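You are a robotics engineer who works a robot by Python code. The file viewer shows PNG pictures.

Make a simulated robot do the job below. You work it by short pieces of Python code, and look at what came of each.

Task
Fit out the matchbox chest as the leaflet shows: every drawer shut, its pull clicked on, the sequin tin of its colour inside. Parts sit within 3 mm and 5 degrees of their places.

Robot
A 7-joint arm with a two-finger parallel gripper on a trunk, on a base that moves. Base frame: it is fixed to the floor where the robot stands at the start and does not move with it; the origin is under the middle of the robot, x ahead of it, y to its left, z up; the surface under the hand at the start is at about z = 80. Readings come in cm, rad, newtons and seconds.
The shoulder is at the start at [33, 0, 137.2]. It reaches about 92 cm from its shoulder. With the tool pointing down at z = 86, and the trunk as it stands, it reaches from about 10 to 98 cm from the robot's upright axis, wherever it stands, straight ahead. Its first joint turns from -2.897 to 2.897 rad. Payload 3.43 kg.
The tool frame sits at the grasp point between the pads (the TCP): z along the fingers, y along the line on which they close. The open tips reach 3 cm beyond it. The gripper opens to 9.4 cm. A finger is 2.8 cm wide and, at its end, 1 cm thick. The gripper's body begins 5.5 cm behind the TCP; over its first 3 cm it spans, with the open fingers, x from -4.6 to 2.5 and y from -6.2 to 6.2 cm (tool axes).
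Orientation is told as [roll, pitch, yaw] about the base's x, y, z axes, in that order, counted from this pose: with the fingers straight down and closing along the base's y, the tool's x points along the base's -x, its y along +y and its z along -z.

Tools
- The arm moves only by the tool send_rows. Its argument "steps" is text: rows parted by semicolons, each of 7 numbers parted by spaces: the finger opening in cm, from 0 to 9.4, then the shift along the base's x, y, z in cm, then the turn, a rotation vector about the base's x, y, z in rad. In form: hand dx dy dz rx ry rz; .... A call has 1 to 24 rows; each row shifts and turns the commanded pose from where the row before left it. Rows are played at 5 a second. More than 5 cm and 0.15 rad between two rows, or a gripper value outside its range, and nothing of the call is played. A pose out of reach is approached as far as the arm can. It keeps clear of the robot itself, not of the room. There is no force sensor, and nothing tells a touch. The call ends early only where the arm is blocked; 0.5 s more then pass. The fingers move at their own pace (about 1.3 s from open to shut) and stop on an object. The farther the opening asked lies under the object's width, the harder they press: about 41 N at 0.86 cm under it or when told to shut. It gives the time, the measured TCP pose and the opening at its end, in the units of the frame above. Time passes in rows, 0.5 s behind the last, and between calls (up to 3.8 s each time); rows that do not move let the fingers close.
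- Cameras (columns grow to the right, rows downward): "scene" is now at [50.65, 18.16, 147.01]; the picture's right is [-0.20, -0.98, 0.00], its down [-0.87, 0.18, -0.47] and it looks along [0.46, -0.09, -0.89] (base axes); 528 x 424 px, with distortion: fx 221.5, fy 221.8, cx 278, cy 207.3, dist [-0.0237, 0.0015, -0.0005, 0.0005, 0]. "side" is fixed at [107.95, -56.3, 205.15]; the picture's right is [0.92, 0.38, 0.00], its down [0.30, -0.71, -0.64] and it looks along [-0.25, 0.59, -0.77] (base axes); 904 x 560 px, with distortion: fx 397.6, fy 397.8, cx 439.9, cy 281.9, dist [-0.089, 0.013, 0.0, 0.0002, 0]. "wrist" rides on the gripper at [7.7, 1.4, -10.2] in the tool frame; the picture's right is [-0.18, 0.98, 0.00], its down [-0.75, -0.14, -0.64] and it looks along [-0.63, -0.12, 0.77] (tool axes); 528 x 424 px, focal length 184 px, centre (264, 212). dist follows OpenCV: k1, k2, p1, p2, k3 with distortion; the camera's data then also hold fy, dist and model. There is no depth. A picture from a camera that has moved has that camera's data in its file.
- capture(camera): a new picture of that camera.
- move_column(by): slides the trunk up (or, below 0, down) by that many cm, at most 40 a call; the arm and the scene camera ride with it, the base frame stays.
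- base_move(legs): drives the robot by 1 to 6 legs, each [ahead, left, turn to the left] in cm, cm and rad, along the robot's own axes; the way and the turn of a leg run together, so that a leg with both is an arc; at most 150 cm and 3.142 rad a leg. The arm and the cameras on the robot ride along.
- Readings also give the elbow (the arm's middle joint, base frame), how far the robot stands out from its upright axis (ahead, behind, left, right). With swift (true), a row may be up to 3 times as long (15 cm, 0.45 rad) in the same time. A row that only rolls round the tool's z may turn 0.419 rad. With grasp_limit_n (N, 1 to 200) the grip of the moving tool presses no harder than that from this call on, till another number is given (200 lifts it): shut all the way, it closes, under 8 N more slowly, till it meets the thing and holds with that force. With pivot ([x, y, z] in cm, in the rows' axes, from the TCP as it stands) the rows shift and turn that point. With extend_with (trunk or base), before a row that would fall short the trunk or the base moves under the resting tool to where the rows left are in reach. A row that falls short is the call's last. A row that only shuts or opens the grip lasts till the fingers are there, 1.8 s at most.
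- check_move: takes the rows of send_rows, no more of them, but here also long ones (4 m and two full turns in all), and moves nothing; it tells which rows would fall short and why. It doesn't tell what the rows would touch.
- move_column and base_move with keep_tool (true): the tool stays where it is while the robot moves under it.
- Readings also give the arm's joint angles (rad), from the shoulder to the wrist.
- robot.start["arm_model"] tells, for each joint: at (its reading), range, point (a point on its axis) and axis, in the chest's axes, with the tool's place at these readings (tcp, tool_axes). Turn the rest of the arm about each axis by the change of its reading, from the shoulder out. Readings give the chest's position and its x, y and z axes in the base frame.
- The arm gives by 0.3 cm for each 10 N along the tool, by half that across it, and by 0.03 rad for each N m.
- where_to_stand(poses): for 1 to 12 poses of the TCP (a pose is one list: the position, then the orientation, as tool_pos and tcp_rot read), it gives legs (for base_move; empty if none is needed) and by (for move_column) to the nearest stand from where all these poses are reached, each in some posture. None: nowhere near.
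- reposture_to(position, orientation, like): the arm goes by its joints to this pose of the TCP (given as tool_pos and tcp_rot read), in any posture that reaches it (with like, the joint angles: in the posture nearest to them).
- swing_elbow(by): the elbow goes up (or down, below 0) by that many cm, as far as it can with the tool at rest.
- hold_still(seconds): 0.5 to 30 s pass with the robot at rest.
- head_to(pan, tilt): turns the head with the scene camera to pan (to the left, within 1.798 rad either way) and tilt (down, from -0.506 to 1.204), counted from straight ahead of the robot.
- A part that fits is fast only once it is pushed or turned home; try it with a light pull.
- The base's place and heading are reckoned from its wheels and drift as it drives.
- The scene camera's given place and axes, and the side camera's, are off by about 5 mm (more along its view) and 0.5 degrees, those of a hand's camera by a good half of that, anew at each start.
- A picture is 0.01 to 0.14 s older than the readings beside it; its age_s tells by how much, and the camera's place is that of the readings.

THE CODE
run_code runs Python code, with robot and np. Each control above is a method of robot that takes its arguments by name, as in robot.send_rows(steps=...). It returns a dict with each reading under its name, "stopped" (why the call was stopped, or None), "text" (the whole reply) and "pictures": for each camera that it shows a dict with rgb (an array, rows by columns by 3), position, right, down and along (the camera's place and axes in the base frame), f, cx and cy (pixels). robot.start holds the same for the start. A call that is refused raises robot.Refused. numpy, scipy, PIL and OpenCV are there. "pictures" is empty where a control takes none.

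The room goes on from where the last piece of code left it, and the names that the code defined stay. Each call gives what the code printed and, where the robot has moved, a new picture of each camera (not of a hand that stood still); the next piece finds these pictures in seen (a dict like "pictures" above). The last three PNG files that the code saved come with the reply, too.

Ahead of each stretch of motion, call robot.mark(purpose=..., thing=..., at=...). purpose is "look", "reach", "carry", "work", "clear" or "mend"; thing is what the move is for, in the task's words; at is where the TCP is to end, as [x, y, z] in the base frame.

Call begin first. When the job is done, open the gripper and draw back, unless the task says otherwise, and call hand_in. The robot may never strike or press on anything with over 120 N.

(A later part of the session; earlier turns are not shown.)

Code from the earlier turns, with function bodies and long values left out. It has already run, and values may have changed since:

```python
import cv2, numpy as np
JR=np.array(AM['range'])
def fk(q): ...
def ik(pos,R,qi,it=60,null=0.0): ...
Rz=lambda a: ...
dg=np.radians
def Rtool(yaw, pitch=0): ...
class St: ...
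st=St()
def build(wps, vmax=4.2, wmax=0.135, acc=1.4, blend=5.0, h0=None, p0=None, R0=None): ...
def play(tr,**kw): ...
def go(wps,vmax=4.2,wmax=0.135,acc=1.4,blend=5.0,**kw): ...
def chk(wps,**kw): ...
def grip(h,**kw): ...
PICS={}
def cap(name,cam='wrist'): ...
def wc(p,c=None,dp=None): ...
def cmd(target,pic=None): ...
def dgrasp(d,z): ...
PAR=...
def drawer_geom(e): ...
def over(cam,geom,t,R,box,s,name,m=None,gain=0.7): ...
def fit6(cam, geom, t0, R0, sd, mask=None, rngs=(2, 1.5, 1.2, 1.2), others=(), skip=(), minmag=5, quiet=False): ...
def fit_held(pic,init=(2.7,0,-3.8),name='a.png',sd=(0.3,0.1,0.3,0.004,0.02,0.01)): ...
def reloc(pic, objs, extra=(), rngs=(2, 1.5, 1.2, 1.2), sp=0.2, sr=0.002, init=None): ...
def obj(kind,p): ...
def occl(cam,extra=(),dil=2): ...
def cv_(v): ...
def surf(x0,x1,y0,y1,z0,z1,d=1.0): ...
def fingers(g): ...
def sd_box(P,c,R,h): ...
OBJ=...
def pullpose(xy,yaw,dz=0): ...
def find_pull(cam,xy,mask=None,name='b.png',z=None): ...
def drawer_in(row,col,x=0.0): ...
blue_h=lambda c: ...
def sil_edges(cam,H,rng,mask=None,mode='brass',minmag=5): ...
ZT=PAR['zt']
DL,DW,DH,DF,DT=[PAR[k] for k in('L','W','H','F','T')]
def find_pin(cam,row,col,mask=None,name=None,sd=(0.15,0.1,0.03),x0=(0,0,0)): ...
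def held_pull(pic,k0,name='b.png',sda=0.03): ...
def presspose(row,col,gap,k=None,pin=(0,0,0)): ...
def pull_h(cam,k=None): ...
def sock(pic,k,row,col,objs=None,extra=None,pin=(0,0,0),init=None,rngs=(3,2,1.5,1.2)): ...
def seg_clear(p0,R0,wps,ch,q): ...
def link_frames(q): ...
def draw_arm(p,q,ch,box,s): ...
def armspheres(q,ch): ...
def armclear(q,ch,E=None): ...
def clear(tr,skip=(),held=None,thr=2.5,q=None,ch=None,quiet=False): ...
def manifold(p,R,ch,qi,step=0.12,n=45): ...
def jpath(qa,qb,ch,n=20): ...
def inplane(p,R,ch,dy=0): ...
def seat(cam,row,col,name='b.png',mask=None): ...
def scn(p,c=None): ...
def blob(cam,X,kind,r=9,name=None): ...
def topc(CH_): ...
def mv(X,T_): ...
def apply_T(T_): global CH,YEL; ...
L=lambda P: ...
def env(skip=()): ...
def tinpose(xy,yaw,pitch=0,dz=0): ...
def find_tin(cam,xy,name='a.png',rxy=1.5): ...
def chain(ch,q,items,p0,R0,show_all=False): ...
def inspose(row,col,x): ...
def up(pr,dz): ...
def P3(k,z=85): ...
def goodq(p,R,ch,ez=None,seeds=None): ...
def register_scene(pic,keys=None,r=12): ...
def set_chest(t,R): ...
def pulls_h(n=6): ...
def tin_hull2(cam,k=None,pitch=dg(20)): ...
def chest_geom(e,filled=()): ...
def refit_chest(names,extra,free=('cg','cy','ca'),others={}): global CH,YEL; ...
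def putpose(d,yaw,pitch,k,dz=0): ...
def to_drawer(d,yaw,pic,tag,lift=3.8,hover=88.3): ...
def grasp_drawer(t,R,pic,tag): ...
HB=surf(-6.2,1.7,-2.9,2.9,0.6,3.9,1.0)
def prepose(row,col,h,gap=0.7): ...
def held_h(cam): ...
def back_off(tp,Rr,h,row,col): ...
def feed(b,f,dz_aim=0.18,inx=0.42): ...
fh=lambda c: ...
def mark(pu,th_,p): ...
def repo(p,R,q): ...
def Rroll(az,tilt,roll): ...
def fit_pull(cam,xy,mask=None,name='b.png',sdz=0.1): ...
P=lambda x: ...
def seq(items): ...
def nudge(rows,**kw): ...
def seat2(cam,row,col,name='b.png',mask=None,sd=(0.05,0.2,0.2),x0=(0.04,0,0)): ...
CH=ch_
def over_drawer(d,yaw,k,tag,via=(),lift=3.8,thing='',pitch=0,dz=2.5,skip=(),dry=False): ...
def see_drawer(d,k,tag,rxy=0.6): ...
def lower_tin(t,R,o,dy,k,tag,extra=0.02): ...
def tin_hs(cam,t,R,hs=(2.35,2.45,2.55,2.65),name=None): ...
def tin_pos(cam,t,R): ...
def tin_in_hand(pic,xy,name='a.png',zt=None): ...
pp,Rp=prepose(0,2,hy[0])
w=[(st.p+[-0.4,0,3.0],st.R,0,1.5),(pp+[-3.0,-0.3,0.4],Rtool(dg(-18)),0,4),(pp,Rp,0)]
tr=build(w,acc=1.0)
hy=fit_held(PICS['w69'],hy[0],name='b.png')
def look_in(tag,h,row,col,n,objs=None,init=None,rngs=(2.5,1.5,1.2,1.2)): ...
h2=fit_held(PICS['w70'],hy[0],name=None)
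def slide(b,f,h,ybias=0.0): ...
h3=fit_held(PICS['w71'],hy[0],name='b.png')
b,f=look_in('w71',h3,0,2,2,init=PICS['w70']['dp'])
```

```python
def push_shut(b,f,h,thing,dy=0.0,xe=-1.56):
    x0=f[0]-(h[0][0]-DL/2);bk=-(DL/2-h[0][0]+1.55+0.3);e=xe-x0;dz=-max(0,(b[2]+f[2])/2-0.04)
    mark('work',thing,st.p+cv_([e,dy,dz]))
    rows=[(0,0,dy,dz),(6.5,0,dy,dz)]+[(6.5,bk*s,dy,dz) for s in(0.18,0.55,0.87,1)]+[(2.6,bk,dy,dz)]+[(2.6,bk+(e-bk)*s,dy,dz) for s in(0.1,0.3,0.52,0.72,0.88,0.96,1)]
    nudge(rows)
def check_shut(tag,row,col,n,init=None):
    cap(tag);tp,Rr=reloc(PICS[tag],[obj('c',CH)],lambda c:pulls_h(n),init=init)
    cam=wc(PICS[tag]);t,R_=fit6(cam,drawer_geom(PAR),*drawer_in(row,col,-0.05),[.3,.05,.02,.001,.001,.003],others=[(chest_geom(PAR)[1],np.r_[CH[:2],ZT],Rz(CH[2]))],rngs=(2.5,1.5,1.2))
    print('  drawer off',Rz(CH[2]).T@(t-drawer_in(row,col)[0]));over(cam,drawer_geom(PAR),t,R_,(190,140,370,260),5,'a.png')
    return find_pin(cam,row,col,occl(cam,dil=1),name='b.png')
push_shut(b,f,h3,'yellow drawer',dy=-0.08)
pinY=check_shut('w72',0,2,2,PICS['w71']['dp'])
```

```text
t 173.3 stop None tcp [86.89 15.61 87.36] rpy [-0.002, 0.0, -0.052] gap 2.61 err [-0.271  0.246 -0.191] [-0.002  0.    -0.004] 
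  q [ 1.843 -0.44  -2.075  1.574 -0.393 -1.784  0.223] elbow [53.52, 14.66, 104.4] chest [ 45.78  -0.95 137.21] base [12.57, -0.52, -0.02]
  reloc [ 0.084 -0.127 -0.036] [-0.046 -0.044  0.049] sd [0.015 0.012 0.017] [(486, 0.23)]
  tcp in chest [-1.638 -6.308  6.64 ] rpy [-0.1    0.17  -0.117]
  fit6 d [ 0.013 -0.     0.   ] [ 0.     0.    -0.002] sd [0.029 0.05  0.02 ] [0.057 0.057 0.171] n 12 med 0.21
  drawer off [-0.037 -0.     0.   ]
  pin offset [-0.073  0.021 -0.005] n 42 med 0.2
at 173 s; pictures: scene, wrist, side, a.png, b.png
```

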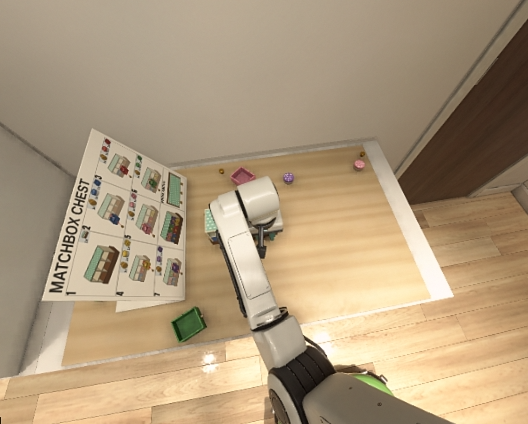

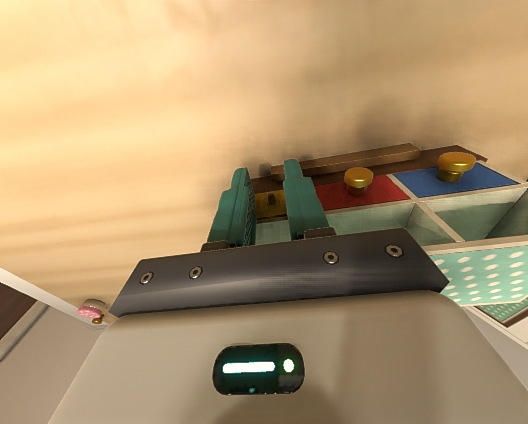

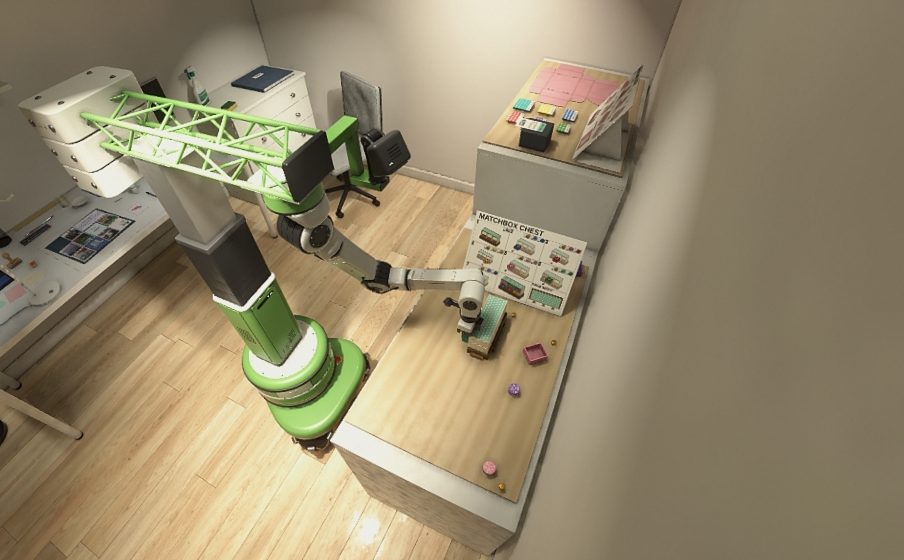

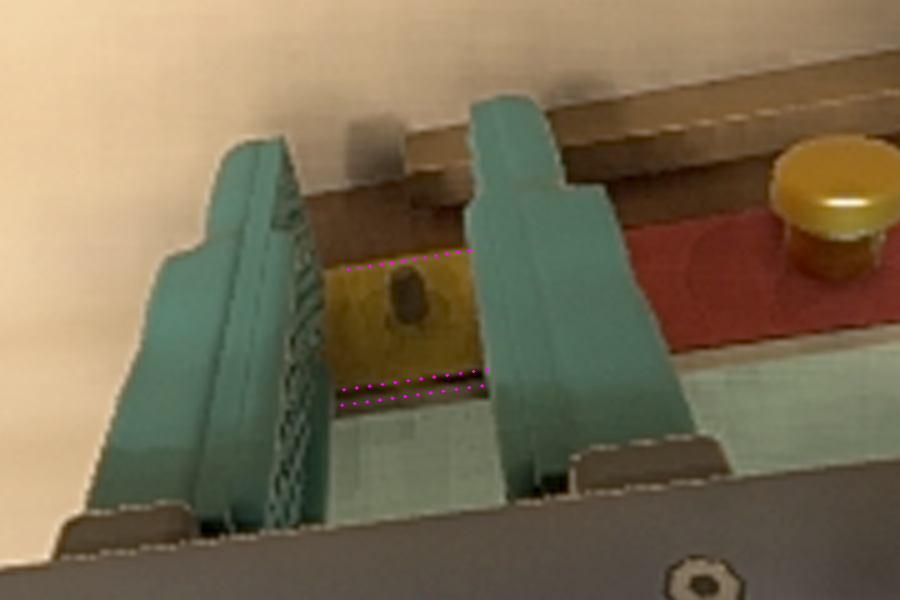

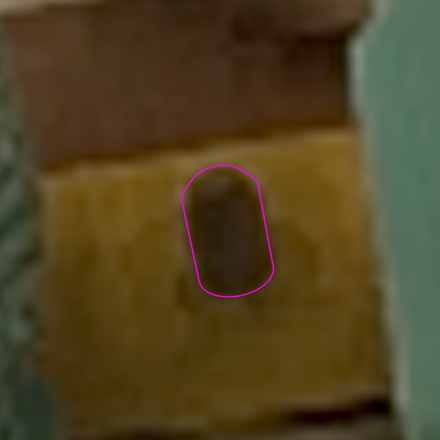

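```python
def plan_items():
    kd=OBJ['pink'][1];kt=OBJ['ktin'][1];kyw=kd[2]-np.pi/2;k=np.array([0,0,1.9]);h=np.array([2.6,0,-3.85])
    return [('Dh',*pullpose(OBJ['D'][1],dg(165),6)),('D',*pullpose(OBJ['D'][1],dg(165))),('v1',np.array([95,-10,92.]),Rroll(-10,45,100)),('v2',np.array([84,8,90.]),Rroll(-3,45,20)),('pY',*presspose(0,2,0)),
     ('v3',np.array([84,4,90.]),Rtool(dg(-20),dg(30))),('kth',*tinpose(kt,kyw,0,4.4)),('kt',*tinpose(kt,kyw)),('kput',*putpose(kd,kyw,0,k,4.4)),('kput0',*putpose(kd,kyw,0,k)),('kh',dgrasp(kd,88.2),Rtool(kd[2])),('kg',dgrasp(kd,84.5),Rtool(kd[2])),
     ('v4',np.array([103,18,98.]),Rtool(dg(25))),('v5',np.array([82,27,97.]),Rtool(CH[2])),('pre',*prepose(1,0,h)),('ins',*inspose(1,0,-1.6)),('v6',np.array([86,26,98.]),Rtool(0,dg(20))),('v7',np.array([103,26,99.]),Rroll(0,35,90)),('Eh',*pullpose(OBJ['E'][1],dg(185),6)),('E',*pullpose(OBJ['E'][1],dg(185))),('v8',np.array([104,26,99.]),Rroll(0,45,110)),('v9',np.array([84,28,96.]),Rroll(0,45,10)),('pK',*presspose(1,0,0))]
items=plan_items()
for ch in([54,-1,137.2],[57,-1,137.2],[57,2,137.2],[57,2,133]):
    ch=np.array(ch,float);q=goodq(items[0][1],items[0][2],ch,ez=112);print(q)
    if q is not None: chain(ch,q,items,items[0][1],items[0][2])
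print(st.r['text'])
```

```text
[ 1.311  0.816 -1.784  1.448  0.208 -0.733 -2.227]
[ 54.   -1.  137.2] Dh e0.0 m0.77(j7) ez111 ktin13 | D e0.0 m0.79(j7) ez109 ktin7 | v1 e0.0 m0.12(j3) ez104 table16 | v2 e13.4 m0.00(j3) ez111 chest12 | pY e12.2 m0.00(j3) ez108 chest10 | v3 e2.2 m0.00(j3) ez111 chest12 | kth e0.0 m0.39(j3) ez129 wall9 | kt e0.0 m0.39(j3) ez125 wall9 | kput e0.0 m0.46(j3) ez128 wall8 | kput0 e0.0 m0.46(j3) ez124 wall8 | kh e0.0 m0.41(j3) ez128 wall10 | kg e0.0 m0.41(j3) ez125 wall10 | v4 e0.0 m0.45(j3) ez136 wall14 | v5 e0.0 m0.37(j4) ez130 chest17 | pre e0.0 m0.39(j3) ez126 chest11 | ins e0.0 m0.41(j3) ez127 chest10 | v6 e0.0 m0.32(j4) ez129 chest17 | v7 e0.0 m0.20(j3) ez136 chest15 | Eh e0.0 m0.09(j3) ez127 chest6 | E e0.0 m0.09(j3) ez122 chest0 | v8 e0.0 m0.18(j3) ez134 chest14 | v9 e0.0 m0.15(j6) ez120 chest17 | pK e0.0 m0.24(j6) ez114 chest12
[ 1.413  0.868 -1.922  1.546  0.166 -0.731 -2.125]
[ 57.   -1.  137.2] Dh e0.0 m0.64(j3) ez112 ktin13 | D e0.0 m0.66(j3) ez110 ktin7 | v1 e0.0 m0.03(j3) ez105 table17 | v2 e22.4 m0.00(j3) ez115 chest13 | pY e21.2 m0.00(j3) ez108 chest8 | v3 e9.0 m0.00(j3) ez111 chest12 | kth e7.0 m0.41(j3) ez128 wall9 | kt e0.0 m0.40(j3) ez125 wall9 | kput e0.0 m0.52(j3) ez126 wall8 | kput0 e0.0 m0.50(j3) ez123 wall8 | kh e0.0 m0.42(j3) ez127 wall10 | kg e0.0 m0.41(j3) ez124 wall10 | v4 e0.0 m0.48(j3) ez134 wall14 | v5 e0.0 m0.31(j4) ez127 chest17 | pre e0.0 m0.41(j3) ez123 chest11 | ins e0.0 m0.43(j3) ez125 chest10 | v6 e0.0 m0.27(j4) ez127 chest17 | v7 e0.0 m0.21(j3) ez136 chest15 | Eh e0.0 m0.09(j3) ez127 chest6 | E e0.0 m0.09(j3) ez122 chest1 | v8 e0.0 m0.18(j3) ez133 chest14 | v9 e0.0 m0.08(j6) ez119 chest17 | pK e0.0 m0.18(j6) ez114 chest12
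[ 1.432  0.83  -1.835  1.502  0.24  -0.705 -2.283]
[ 57.    2.  137.2] Dh e0.0 m0.72(j7) ez111 ktin13 | D e0.0 m0.72(j7) ez109 ktin7 | v1 e0.0 m0.06(j3) ez105 table17 | v2 e28.3 m0.00(j3) ez115 chest15 | pY e27.1 m0.00(j3) ez109 chest7 | v3 e14.2 m0.00(j3) ez112 chest13 | kth e9.9 m0.45(j3) ez128 wall9 | kt e0.0 m0.44(j3) ez124 wall9 | kput e0.0 m0.54(j3) ez125 wall8 | kput0 e0.0 m0.52(j3) ez123 wall8 | kh e0.0 m0.43(j3) ez127 wall10 | kg e0.0 m0.41(j3) ez124 wall10 | v4 e0.0 m0.49(j3) ez134 wall14 | v5 e0.0 m0.25(j4) ez126 chest17 | pre e0.0 m0.40(j3) ez121 chest11 | ins e0.0 m0.42(j3) ez124 chest10 | v6 e0.0 m0.21(j4) ez125 chest17 | v7 e0.0 m0.21(j3) ez135 chest15 | Eh e0.0 m0.08(j3) ez128 chest6 | E e0.0 m0.08(j3) ez122 chest1 | v8 e0.0 m0.18(j3) ez133 chest14 | v9 e0.0 m0.05(j6) ez116 chest17 | pK e0.0 m0.17(j6) ez112 chest12
[ 1.428  1.023 -1.96   1.616  0.271 -0.727 -2.079]
[ 57.   2. 133.] Dh e0.0 m0.61(j3) ez112 ktin13 | D e0.0 m0.60(j3) ez109 ktin7 | v1 e0.0 m0.12(j3) ez101 table14 | v2 e24.2 m0.00(j3) ez112 chest14 | pY e23.3 m0.00(j3) ez106 chest8 | v3 e10.1 m0.00(j3) ez109 chest12 | kth e5.5 m0.52(j3) ez125 wall9 | kt e0.0 m0.50(j3) ez122 wall9 | kput e0.0 m0.63(j3) ez122 wall8 | kput0 e0.0 m0.60(j3) ez120 wall8 | kh e0.0 m0.50(j3) ez124 wall10 | kg e0.0 m0.48(j3) ez122 wall10 | v4 e0.0 m0.58(j3) ez131 wall14 | v5 e0.0 m0.18(j4) ez124 chest17 | pre e0.0 m0.31(j4) ez120 chest11 | ins e0.0 m0.42(j4) ez122 chest10 | v6 e0.0 m0.13(j4) ez125 chest17 | v7 e0.0 m0.26(j3) ez135 chest15 | Eh e0.0 m0.11(j3) ez127 chest6 | E e0.0 m0.11(j3) ez121 chest0 | v8 e0.0 m0.22(j3) ez132 chest14 | v9 e0.0 m0.03(j6) ez118 chest17 | pK e0.0 m0.10(j6) ez112 chest12
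time: 173.3
tool_pos: [86.89, 15.61, 87.36]
tcp_rot: [-0.002, 0.0, -0.052]
finger_gap: 2.61
joint angles: [1.843, -0.44, -2.075, 1.574, -0.393, -1.784, 0.223]
elbow: [53.52, 14.66, 104.4]
joints allow a turn about the tool's z of: [3.316, -3.316]
trunk travel left (down, up): [-56.7, 4.3]
robot x, y, heading: [12.57, -0.52, -0.02]
stands out: [78.7, 45.0, 29.0, 29.1]
chest position: [45.78, -0.95, 137.21]
chest axes: [[0.9998, -0.0178, 0.0], [0.0178, 0.9998, -0.0001], [0.0, 0.0001, 1.0]]
head pan, tilt: [-0.204, 1.087]
at 173 s; pictures: none, as the robot has not moved
```

```python
def mani(p,R,ch,seed,n=14,step=0.22,every=2):
    for q in manifold(p,R,ch,np.array(seed,float),step=step,n=n)[::every]:
        mg=np.minimum(q-JR[:,0],JR[:,1]-q);print('  ',np.round(q,2),np.round(fk(q)[2][3]+ch),'m%.2f'%mg.min(),armclear(q,ch,env(('ktin','D','E','pink'))))
ch=np.array([54,-1,137.2])
print('press');mani(*presspose(0,2,0),ch,[1.2,0.5,-2.2,1.9,-0.4,-1.4,1.5],n=18)
for yw_ in(200,220,235):
    print('E',yw_);mani(*pullpose(OBJ['E'][1],dg(yw_)),ch,[0.4,1.1,-2.1,1.1,0.3,-0.5,-2.0],n=8)
```

```text
press
   [ 0.85  0.73 -2.57  1.96 -0.38 -1.56  1.9 ] [ 70. -17. 108.] m0.00 ('chest', np.float64(9.8))
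E 200
   [-0.19  0.47 -0.64  0.99 -0.14 -0.68 -2.54] [ 73.   5. 106.] m0.46 ('chest', np.float64(1.3))
   [-0.    0.53 -1.    1.01 -0.08 -0.68 -2.37] [ 74.   2. 106.] m0.64 ('chest', np.float64(0.6))
   [ 0.13  0.63 -1.34  1.02 -0.02 -0.68 -2.15] [ 77.  -0. 108.] m0.85 ('chest', np.float64(0.0))
   [ 0.19  0.77 -1.66  1.04  0.04 -0.66 -1.9 ] [ 80.  -2. 110.] m0.91 ('chest', np.float64(-0.5))
   [ 0.19  0.92 -1.95  1.05  0.09 -0.63 -1.61] [ 83.  -3. 114.] m0.62 ('chest', np.float64(-0.5))
   [ 0.14  1.07 -2.21  1.05  0.11 -0.58 -1.3 ] [ 86.  -2. 118.] m0.35 ('chest', np.float64(0.0))
   [ 0.05  1.21 -2.47  1.05  0.11 -0.53 -0.98] [ 88.  -0. 121.] m0.10 ('chest', np.float64(1.3))
E 220
   [ 0.14  0.58 -1.1   1.08  0.41 -0.61 -2.99] [ 76.  -1. 107.] m0.01 ('chest', np.float64(3.7))
   [ 0.25  0.69 -1.44  1.08  0.42 -0.52 -2.73] [ 78.  -3. 109.] m0.27 ('chest', np.float64(2.7))
   [ 0.28  0.82 -1.72  1.07  0.39 -0.43 -2.43] [ 81.  -5. 112.] m0.57 ('chest', np.float64(1.7))
   [ 0.27  0.94 -1.95  1.05  0.29 -0.33 -2.1 ] [ 83.  -5. 114.] m0.62 ('chest', np.float64(1.2))
   [ 0.23  1.03 -2.12  1.01  0.13 -0.26 -1.74] [ 85.  -5. 116.] m0.45 ('chest', np.float64(1.6))
   [ 0.2   1.09 -2.25  0.96 -0.08 -0.19 -1.38] [ 86.  -4. 118.] m0.32 ('chest', np.float64(2.9))
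   [ 0.16  1.13 -2.33  0.9  -0.33 -0.14 -1.03] [ 86.  -4. 119.] m0.24 ('chest', np.float64(4.8))
   [ 0.13  1.16 -2.37  0.84 -0.6  -0.09 -0.69] [ 87.  -3. 120.] m0.20 ('chest', np.float64(6.6))
E 235
   [ 0.27  0.97 -1.87  1.06  1.01 -0.28 -3.  ] [ 84.  -5. 115.] m0.00 ('chest', np.float64(5.2))
   [ 0.23  1.06 -2.08  1.04  0.89 -0.14 -2.67] [ 85.  -5. 118.] m0.33 ('chest', np.float64(4.1))
   [ 0.21  1.09 -2.2   1.    0.66 -0.04 -2.34] [ 86.  -5. 118.] m0.37 ('chest', np.float64(3.7))
   [ 0.2   1.1  -2.24  0.93  0.38  0.03 -2.03] [ 86.  -4. 118.] m0.33 ('chest', np.float64(4.1))
   [ 0.2   1.08 -2.22  0.85  0.07  0.09 -1.74] [ 86.  -4. 118.] m0.34 ('chest', np.float64(5.1))
   [ 0.2   1.04 -2.15  0.77 -0.25  0.16 -1.49] [ 85.  -4. 117.] m0.42 ('chest', np.float64(6.3))
   [ 0.2   0.99 -2.    0.7  -0.58  0.23 -1.3 ] [ 84.  -4. 116.] m0.56 ('chest', np.float64(7.2))
at 173 s; pictures: none, as the robot has not moved
```

```python
for ch in([54,-1,137.2],[51,-1,137.2]):
    ch=np.array(ch,float);print(ch);mani(*presspose(0,2,0),ch,[-0.5,-0.3,-0.2,1.9,-0.6,-1.3,1.0],n=20,step=0.25,every=3)
print('D here');mani(*pullpose(OBJ['D'][1],dg(160)),st.ch,[0.84,0.97,-1.92,0.76,0.44,-0.25,-2.06],n=10)
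```

```text
[ 54.   -1.  137.2]
   [-2.83 -1.12  0.47  2.04 -0.01 -1.65  2.52] [ 85.  -9. 118.] m0.03 ('chest', np.float64(9.9))
   [-2.43 -0.82  0.57  1.98 -0.29 -1.6   2.04] [ 74. -16. 110.] m0.33 ('chest', np.float64(9.9))
   [-1.95 -0.55  0.51  1.93 -0.53 -1.44  1.62] [ 62. -16. 104.] m0.56 ('chest', np.float64(9.9))
   [-1.38 -0.39  0.24  1.91 -0.67 -1.28  1.34] [ 53. -12. 102.] m0.66 ('chest', np.float64(9.9))
   [-0.79 -0.35 -0.15  1.9  -0.75 -1.15  1.14] [ 47.  -7. 101.] m0.67 ('chest', np.float64(9.9))
   [-0.2  -0.4  -0.53  1.89 -0.8  -1.    0.94] [ 43.  -1. 102.] m0.68 ('chest', np.float64(9.9))
   [ 0.36 -0.55 -0.81  1.88 -0.83 -0.8   0.64] [ 39.   8. 104.] m0.60 ('chest', np.float64(9.9))
   [ 0.81 -0.8  -0.89  1.9  -0.73 -0.59  0.17] [ 39.  19. 110.] m0.35 ('chest', np.float64(9.9))
   [ 1.1  -1.01 -0.87  1.95 -0.44 -0.5  -0.42] [ 43.  27. 116.] m0.14 ('chest', np.float64(9.9))
[ 51.   -1.  137.2]
   [-2.78 -1.12  0.52  1.99 -0.02 -1.57  2.44] [ 82. -11. 118.] m0.03 ('chest', np.float64(9.9))
   [-2.4  -0.81  0.64  1.94 -0.29 -1.53  1.95] [ 71. -16. 109.] m0.34 ('chest', np.float64(9.9))
   [-1.93 -0.51  0.6   1.89 -0.51 -1.38  1.53] [ 58. -15. 103.] m0.63 ('chest', np.float64(9.9))
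   [-1.36 -0.34  0.31  1.87 -0.64 -1.23  1.26] [ 50. -10. 101.] m0.70 ('chest', np.float64(9.9))
   [-0.77 -0.29 -0.1   1.86 -0.7  -1.12  1.08] [ 46.  -6. 101.] m0.71 ('chest', np.float64(9.9))
   [-0.19 -0.32 -0.52  1.85 -0.75 -1.01  0.91] [ 42.  -1. 101.] m0.72 ('chest', np.float64(9.9))
   [ 0.39 -0.46 -0.85  1.84 -0.78 -0.85  0.65] [ 39.   7. 103.] m0.69 ('chest', np.float64(9.9))
   [ 0.85 -0.72 -0.96  1.85 -0.72 -0.64  0.2 ] [ 38.  18. 108.] m0.43 ('chest', np.float64(9.9))
   [ 1.16 -0.97 -0.94  1.9  -0.49 -0.53 -0.38] [ 42.  27. 114.] m0.19 ('chest', np.float64(9.9))
D here
   [ 0.27  0.62 -0.    0.72 -0.11 -0.56 -2.99] [ 69.  -7. 109.] m0.01 ('table', np.float64(9.0))
   [ 0.42  0.61 -0.36  0.74 -0.02 -0.56 -2.82] [ 68. -10. 109.] m0.19 ('table', np.float64(9.0))
   [ 0.58  0.63 -0.73  0.76  0.05 -0.55 -2.63] [ 67. -12. 109.] m0.37 ('table', np.float64(9.0))
   [ 0.71  0.69 -1.09  0.78  0.12 -0.53 -2.42] [ 67. -15. 110.] m0.58 ('table', np.float64(9.0))
   [ 0.8   0.78 -1.43  0.8   0.18 -0.5  -2.18] [ 67. -17. 111.] m0.76 ('table', np.float64(9.0))
   [ 0.84  0.89 -1.75  0.81  0.21 -0.45 -1.9 ] [ 67. -20. 113.] m0.77 ('table', np.float64(9.0))
   [ 0.83  1.   -2.04  0.81  0.21 -0.39 -1.59] [ 69. -21. 116.] m0.53 ('table', np.float64(9.0))
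   [ 0.79  1.1  -2.3   0.8   0.17 -0.33 -1.25] [ 70. -22. 118.] m0.26 ('table', np.float64(9.0))
   [ 0.73  1.18 -2.53  0.77  0.07 -0.27 -0.89] [ 72. -21. 120.] m0.04 ('table', np.float64(9.0))
at 173 s; pictures: none, as the robot has not moved
```

```python
pD,RD=pullpose(OBJ['D'][1],dg(160),7.5)
qD,e,_=ik(pD-st.ch,RD,np.array([0.85,0.8,-1.6,1.0,0.2,-0.6,-2.0]));print(qD,e,fk(qD)[2][3]+st.ch)
for p,R in (([83,8,91],Rtool(0,dg(15))),([84,5,92],Rtool(0,dg(20))),([83,12,94],Rtool(0,dg(20)))):
    w=[(st.p+cv_([-2.6,-0.5,0.8]),Rtool(CH[2],dg(2)),2.6,1.5),(p,R,3.5)];q=clear(build(w),thr=4);jpath(q,qD,st.ch)
```

```text
[ 0.985  0.907 -1.64   1.146  0.275 -0.709 -2.102] 7.07824842399026e-05 [ 64.932 -23.087 114.168]
  rows 6 ik err 0.0 margin 0.19 q [ 1.45  0.27 -2.11  2.1   0.07 -1.75  0.72] elbow [ 50.  -9. 101.] | near: fing-chest 0.6@0, fing-plinth 1.3@0, body-chest 2.3@0, arm-chest 6.5@0
  joint path near: [(('fing', 'table'), np.float64(-2.5)), (('fing', 'ktin'), np.float64(0.0)), (('body', 'chest'), np.float64(2.6)), (('fing', 'plinth'), np.float64(2.7)), (('fing', 'chest'), np.float64(3.2))]
[[83.0, 8.0, 91.0], [86.0, 4.0, 87.0], [90.0, -2.0, 84.0], [94.0, -7.0, 83.0], [99.0, -14.0, 83.0], [104.0, -20.0, 85.0], [110.0, -25.0, 90.0]]
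  rows 7 ik err 0.0 margin 0.19 q [ 1.5   0.39 -2.16  2.15  0.09 -1.66  0.76] elbow [ 50. -13. 102.] | near: fing-chest 0.5@0, fing-plinth 1.2@0, body-chest 2.3@0, arm-chest 6.5@0
  joint path near: [(('fing', 'table'), np.float64(-1.0)), (('fing', 'ktin'), np.float64(0.6)), (('fing', 'chest'), np.float64(4.1)), (('body', 'chest'), np.float64(4.3)), (('body', 'table'), np.float64(4.5))]
[[84.0, 5.0, 92.0], [87.0, 1.0, 88.0], [91.0, -4.0, 85.0], [95.0, -9.0, 84.0], [100.0, -15.0, 85.0], [105.0, -20.0, 86.0], [110.0, -25.0, 90.0]]
  rows 6 ik err 0.0 margin 0.18 q [ 1.29  0.23 -2.05  2.14 -0.04 -1.78  0.78] elbow [ 51.  -7. 101.] | near: fing-chest 0.7@0, fing-plinth 1.3@0, body-chest 2.3@0, arm-chest 6.6@0
  joint path near: [(('fing', 'table'), np.float64(-1.3)), (('fing', 'ktin'), np.float64(0.1)), (('fing', 'chest'), np.float64(0.9)), (('body', 'chest'), np.float64(1.2)), (('fing', 'plinth'), np.float64(1.5))]
[[83.0, 12.0, 94.0], [87.0, 8.0, 90.0], [91.0, 3.0, 86.0], [95.0, -4.0, 84.0], [100.0, -10.0, 84.0], [105.0, -18.0, 86.0], [110.0, -25.0, 90.0]]
at 173 s; pictures: none, as the robot has not moved
```

```python
pD,RD=pullpose(OBJ['D'][1],dg(160),4.5)
w=[(st.p+cv_([-2.6,-0.5,0.8]),Rtool(CH[2],dg(2)),2.6,1.5),([85,3,91.5],Rroll(-5,18,15),3.5),([100,-17,93],Rroll(-15,35,105),3.5),(pD,RD,3.5)]
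clear(build(w),thr=4);chk(w+[(*pullpose(OBJ['D'][1],dg(160)),3.0,0)])
```

```text
rows 27 ik err 0.0 margin 0.18 q [ 0.92  1.11 -2.08  1.04  0.27 -0.51 -1.61] elbow [ 68. -25. 119.] | near: fing-chest 0.7@0, fing-plinth 1.3@0, body-chest 2.3@0, fing-ktin 3.3@22, fing-D 3.3@26, arm-chest 6.6@0
28 rows; every row is in reach
  my ik [ 0.83  1.01 -2.06  0.81  0.21 -0.39 -1.56] 0.0 elbow [ 69. -21. 116.] lowest 100
at 173 s; pictures: scene, wrist, side
```

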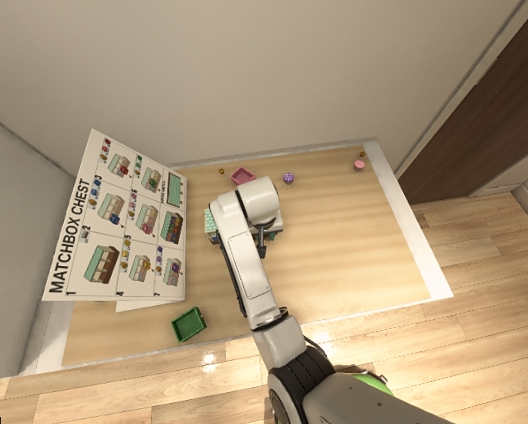

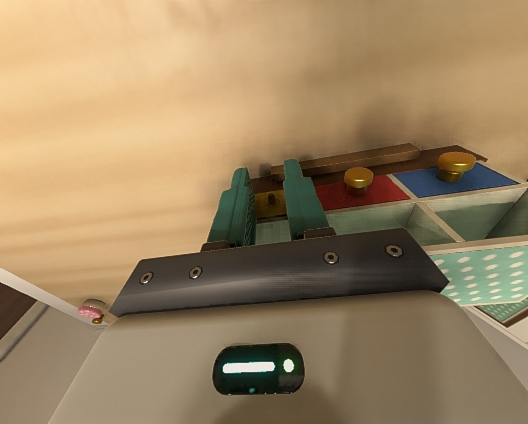

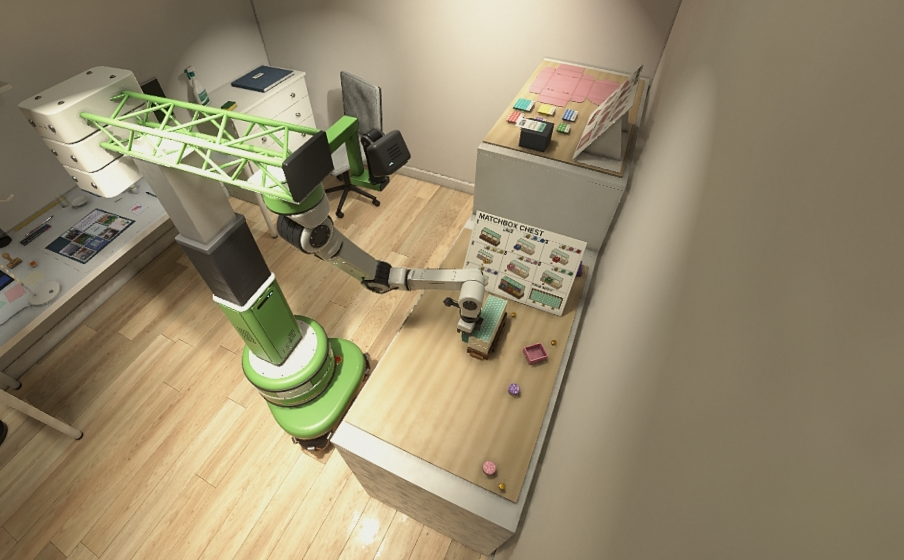

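```python
def fast(w,**kw):
    for v,wm,a in((4.2,0.135,1.4),(4.5,0.143,1.6),(4.8,0.148,1.9)):
        tr=build(w,vmax=v,wmax=wm,acc=a,**kw)
        if len(tr)<=24: break
    else: tr=build(w,**kw)
    return tr
tr=fast(w);clear(tr,thr=3)
mark('reach','pull for the yellow drawer',pD);play(tr)
cap('w73');cam=wc(PICS['w73']);xD=find_pull(cam,OBJ['D'][1],occl(cam))
```

```text
rows 24 ik err 0.0 margin 0.18 q [ 0.92  1.09 -2.05  1.04  0.28 -0.52 -1.64] elbow [ 68. -25. 119.] | near: fing-chest 1.0@0, fing-plinth 1.4@0, body-chest 2.4@0, arm-chest 6.8@0
t 178.7 stop None tcp [111.33 -26.79  88.4 ] rpy [-0.003, 0.786, 2.793] gap 3.43 err [-0.164  0.168 -0.205] [ 0.002 -0.001  0.003] 
  q [ 0.89   1.126 -2.126  1.031  0.264 -0.492 -1.545] elbow [68.02, -24.77, 119.26] chest [ 45.82  -0.97 137.22] base [12.58, -0.52, -0.02]
  pull at [112.941 -27.373  -0.011] n 70 med 0.14
at 179 s; pictures: scene, wrist, side, b.png
```

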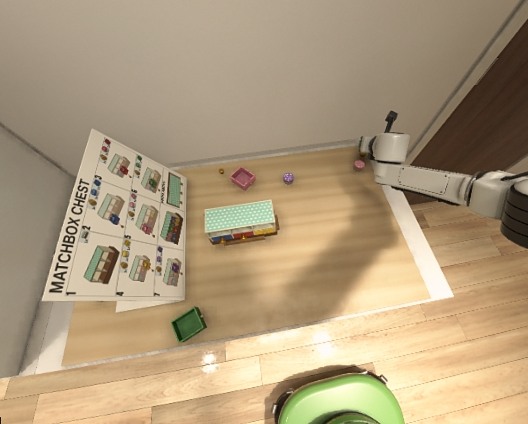

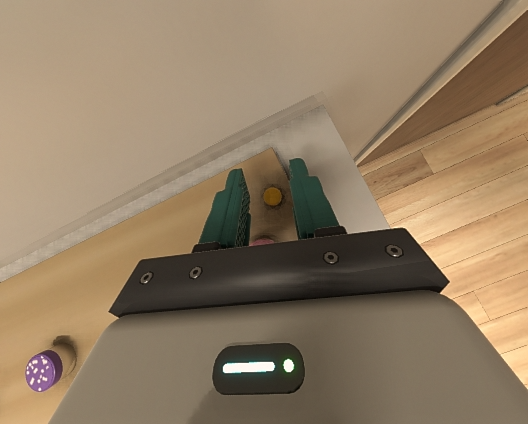

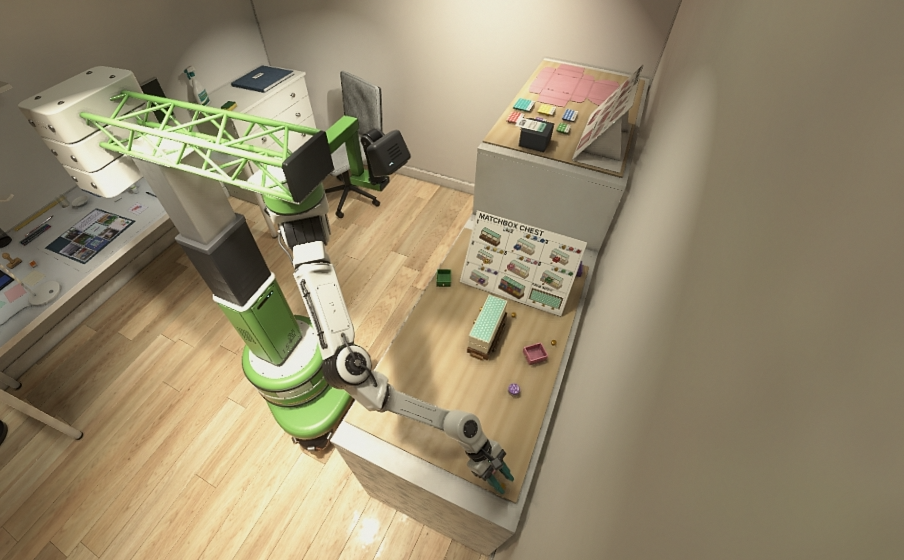

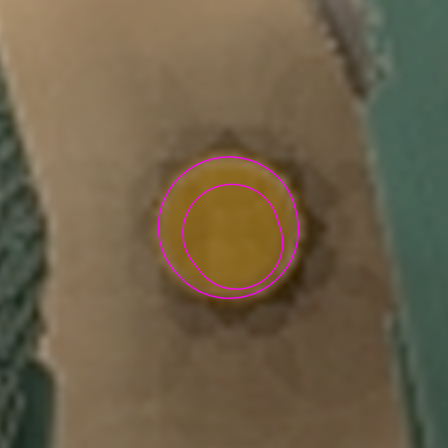

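```python
def get_pull(xy,yaw,pic,tag,key,thing,dz=0.05):
    OBJ[key]=('p',np.array(xy));pg,Rg=pullpose(xy,yaw,dz);tg=cmd(pg,pic);mark('reach',thing,tg)
    tr=build([(tg,Rg,3.0)],vmax=2.0,acc=0.9);clear(tr,skip=(key,),thr=3);play(tr)
    cap(tag);cam=wc(PICS[tag]);return fit_pull(cam,xy,occl(cam,dil=1),sdz=0.07)
fit_pull(cam,xD,occl(cam),name=None,sdz=0.3)
k0=get_pull(xD,dg(160),PICS['w73'],'w74','D','pull for the yellow drawer',dz=0.1)
```

```text
pull at [112.964 -27.372  -0.126] n 69 med 0.12
  head in tool [-3.535 -0.127  5.824]
  rows 5 ik err 0.0 margin 0.44 q [ 0.81  1.04 -2.11  0.79  0.23 -0.37 -1.51] elbow [ 70. -21. 117.] | near: fing-table 0.7@4, fing-ktin 1.9@4, body-ktin 2.2@4
t 180.0 stop None tcp [111.85 -26.96  84.21] rpy [-0.003, 0.785, 2.789] gap 3.13 err [-0.149  0.04  -0.229] [ 0.002 -0.    -0.001] 
  q [ 0.791  1.025 -2.093  0.791  0.227 -0.375 -1.531] elbow [69.18, -21.11, 116.32] chest [ 45.82  -0.97 137.22] base [12.58, -0.53, -0.02]
  pull at [112.906 -27.33   -0.017] n 90 med 0.14
  head in tool [-0.779  0.031  2.408]
at 180 s; pictures: scene, wrist, side, b.png
```

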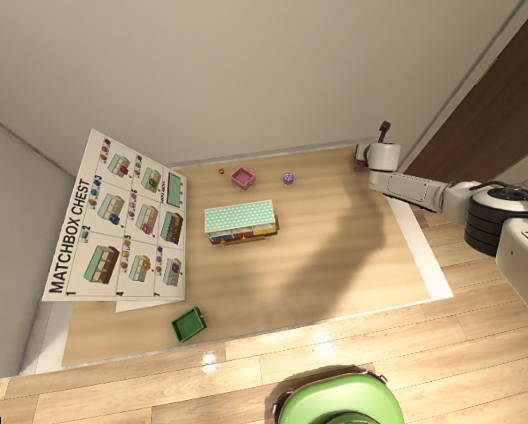

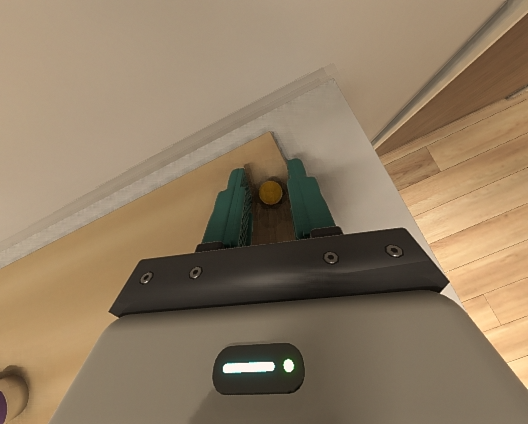

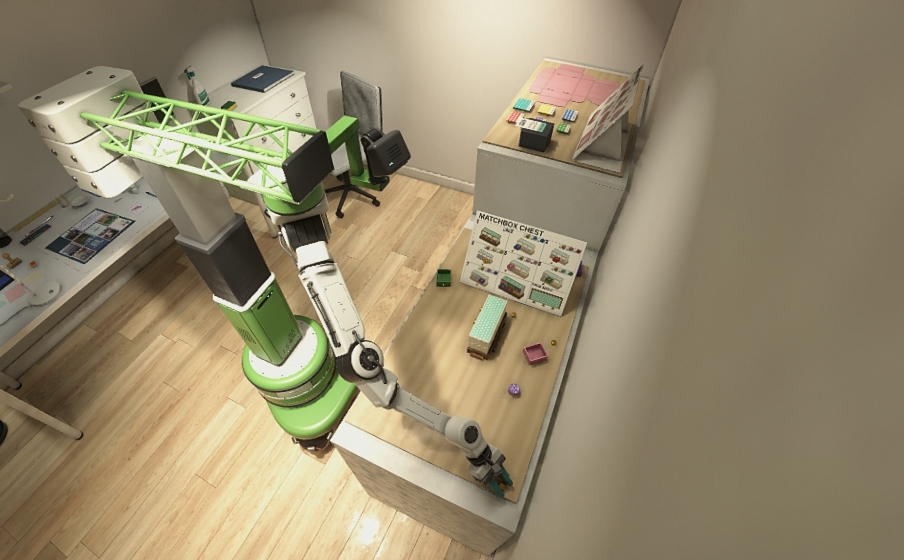

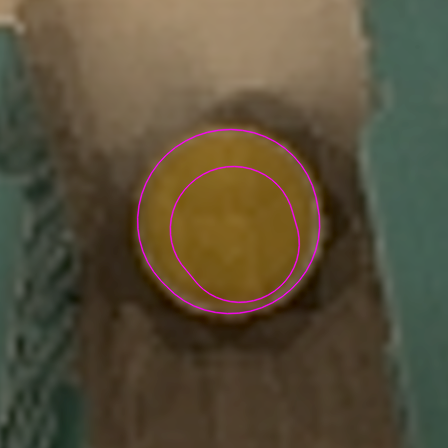

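```python
grip(0,grasp_limit_n=40);OBJ.pop('D')
cap('w75');K3=held_pull(PICS['w75'],k0)
pp,Rp=presspose(0,2,2.3,K3,pinY);pp=pp+[0,0,0.25]
w=[(st.p+[-0.3,0,5.5],st.R,0,3),([97,-13,92],Rroll(-13,45,110),0),([83,5,90.5],Rroll(-4,45,25),0,4),(pp+[-1.5,0,1.6],Rp,0,1.5),(pp,Rp,0)]
tr=fast(w);clear(tr,thr=4);chk(w+[(pp+cv_([3,0,0]),Rp,0,0)])
```

```text
t 181.0 stop None tcp [111.74 -26.89  84.29] rpy [-0.003, 0.785, 2.789] gap 1.64 err [-0.259  0.11  -0.149] [ 0.002 -0.    -0.001] 
  q [ 0.791  1.026 -2.093  0.792  0.229 -0.377 -1.531] elbow [69.18, -20.8, 116.53] chest [ 45.82  -0.97 137.22] base [12.58, -0.52, -0.02]
  head in tool [-0.75  -0.024  2.406] d [ 0.018 -0.055 -0.022] n 56 med 0.27
  rows 24 ik err 0.0 margin 0.0 q [ 1.47  0.36 -2.56  1.84 -0.56 -1.26  1.3 ] elbow [ 49. -11. 101.] | near: fing-table 2.0@0, fing-plinth 2.6@23, fing-ktin 2.6@0, fing-chest 2.6@23, body-ktin 3.5@0
27 rows; every row is in reach
  my ik [ 1.61  0.25 -2.54  1.78 -0.56 -1.18  1.14] 0.0 elbow [ 48.  -7. 101.] lowest 101
at 181 s; pictures: scene, wrist, side, b.png
```

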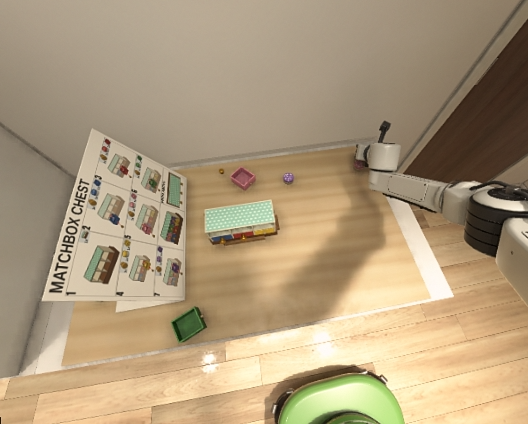

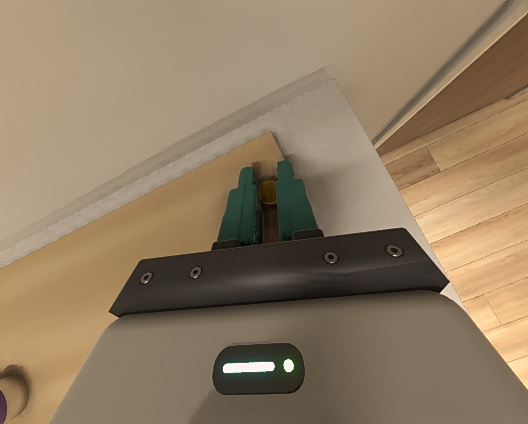

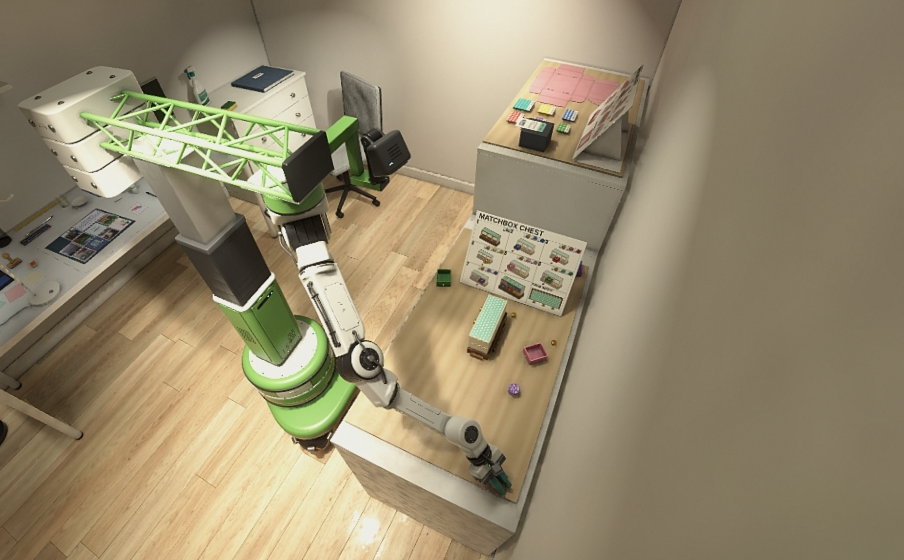

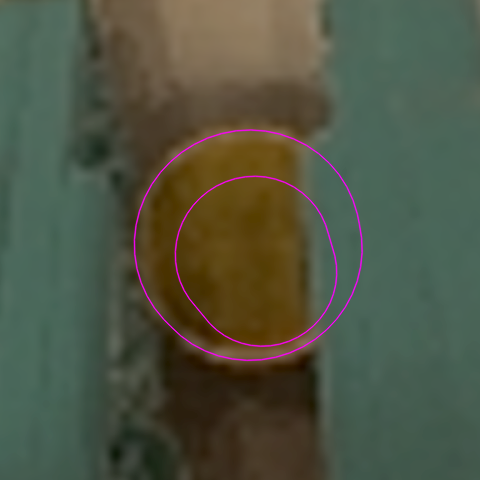

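```python
mark('carry','pull for the yellow drawer',pp);play(tr)
cap('w76');K3b=held_pull(PICS['w76'],K3)
def sk(tag,K,row,col,n,pin,init=None):
    s=sock(PICS[tag],K,row,col,extra=lambda c:pulls_h(n),pin=pin,init=init)
    cam=wc(PICS[tag]);over(cam,chest_geom(PAR),np.r_[CH[:2],ZT],Rz(CH[2]),(90,90,490,280),2.7,'a.png',occl(cam));return s
K3=(K3+K3b)/2;s=sk('w76',K3,0,2,2,pinY)
```

```text
t 186.3 stop None tcp [82.59 15.8  86.39] rpy [0.005, -0.785, -0.056] gap 1.64 err [-0.226  0.09  -0.163] [ 0.004  0.    -0.004] 
  q [ 1.234  0.44  -2.457  1.847 -0.501 -1.318  1.421] elbow [52.06, -12.4, 102.18] chest [ 45.68  -0.94 137.05] base [12.58, -0.52, -0.02]
  head in tool [-0.732 -0.004  2.43 ] d [0.031 0.02  0.004] n 35 med 0.2
  reloc [ 0.022 -0.059 -0.167] [ 0.047 -0.042  0.134] sd [0.022 0.015 0.015] [(573, 0.24)]
  tcp in chest [-5.942 -6.208  5.517] rpy [  0.376 -44.906  -0.296]
  socket from pin foot [-2.465  0.056 -0.167] axis deg [-0.031 -0.093]
at 186 s; pictures: scene, wrist, side, b.png, a.png
```

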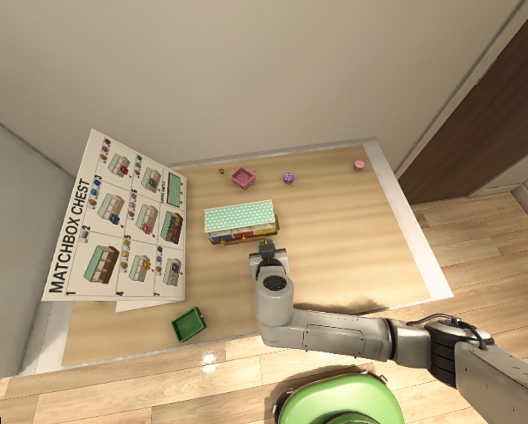

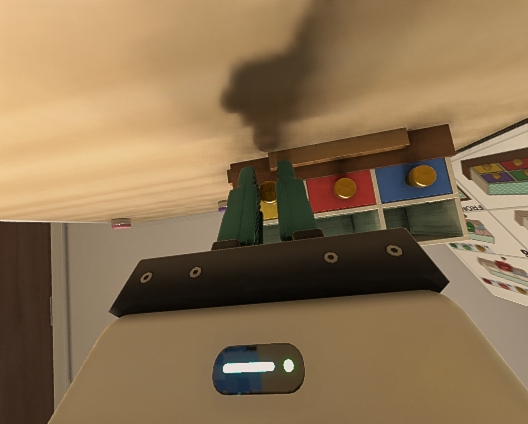

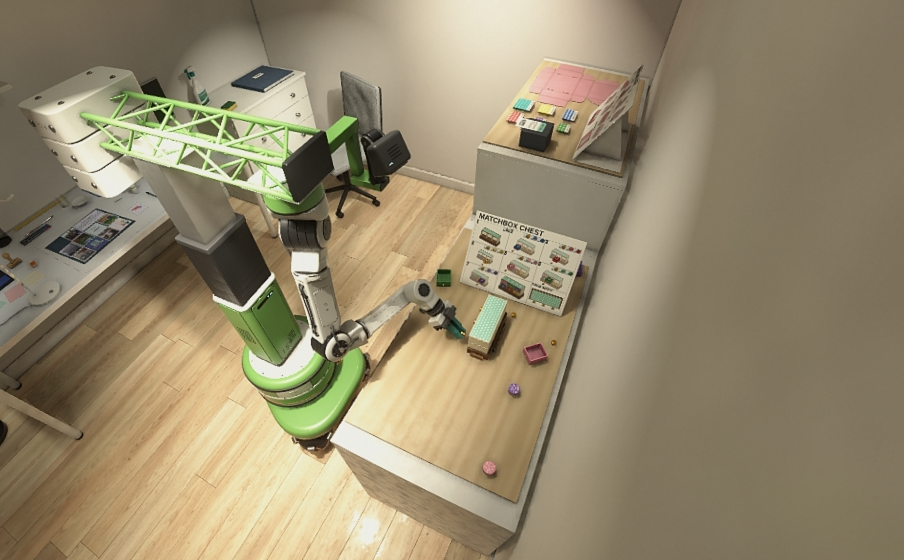

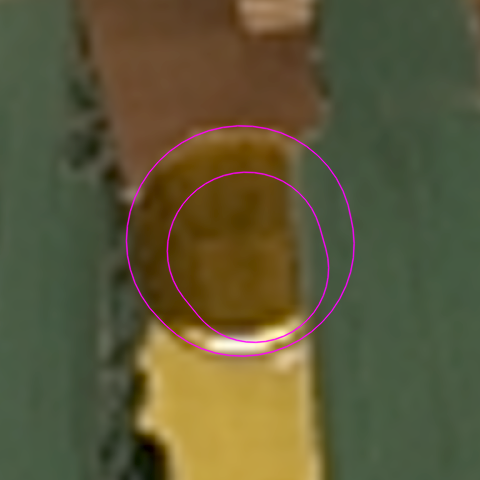

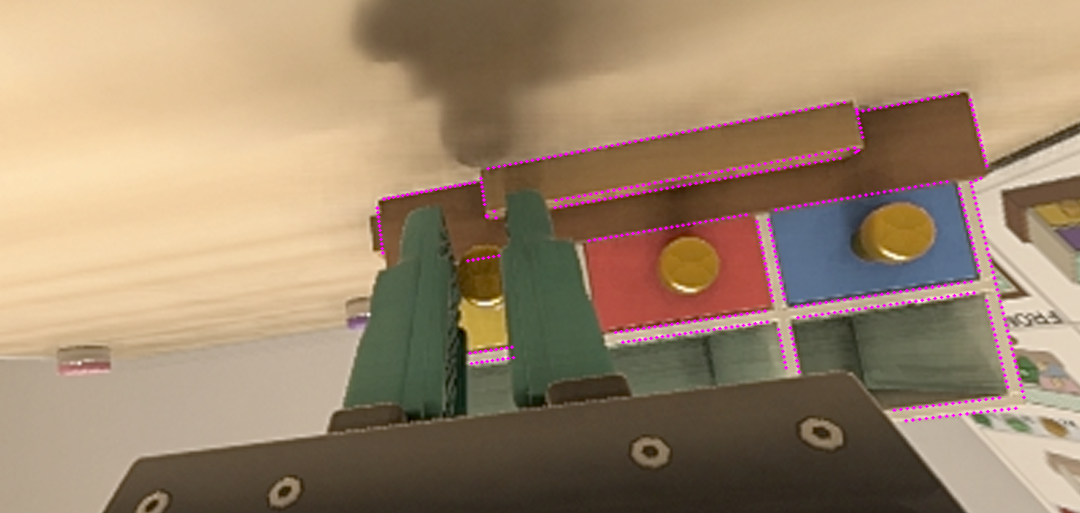

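```python
def approach(s,thing,gap=1.1):
    d=np.array([-gap-s[0],-s[1],-s[2]]);mark('work',thing,st.p+cv_(d+[gap,0,0]));nudge([(0,*(d*f)) for f in(0.3,0.7,1.0)])
def onto(s,x=0.0):
    L=x-s[0];nudge([(0,L*f,-s[1],-s[2]) for f in(0.17,0.42,0.68,0.88,1)])
approach(s,'pull for the yellow drawer')
cap('w77');s=sk('w77',K3,0,2,2,pinY,PICS['w76']['dp']);held_pull(PICS['w77'],K3);
```

```text
t 187.3 stop None tcp [84.13 15.68 86.43] rpy [0.004, -0.782, -0.055] gap 1.64 err [-0.046  0.092 -0.291] [ 0.003  0.003 -0.004] 
  q [ 1.215  0.422 -2.4    1.827 -0.485 -1.297  1.382] elbow [52.11, -12.35, 101.9] chest [ 45.68  -0.94 137.05] base [12.58, -0.52, -0.02]
  reloc [-0.101 -0.048 -0.219] [ 0.081 -0.023  0.141] sd [0.02  0.013 0.012] [(598, 0.27)]
  tcp in chest [-4.592 -6.232  5.626] rpy [  0.332 -44.926  -0.301]
  socket from pin foot [-1.115  0.029 -0.058] axis deg [-0.066 -0.073]
  head in tool [-0.736  0.002  2.427] d [0.01  0.016 0.002] n 28 med 0.21
at 187 s; pictures: scene, wrist, side, a.png, b.png
```

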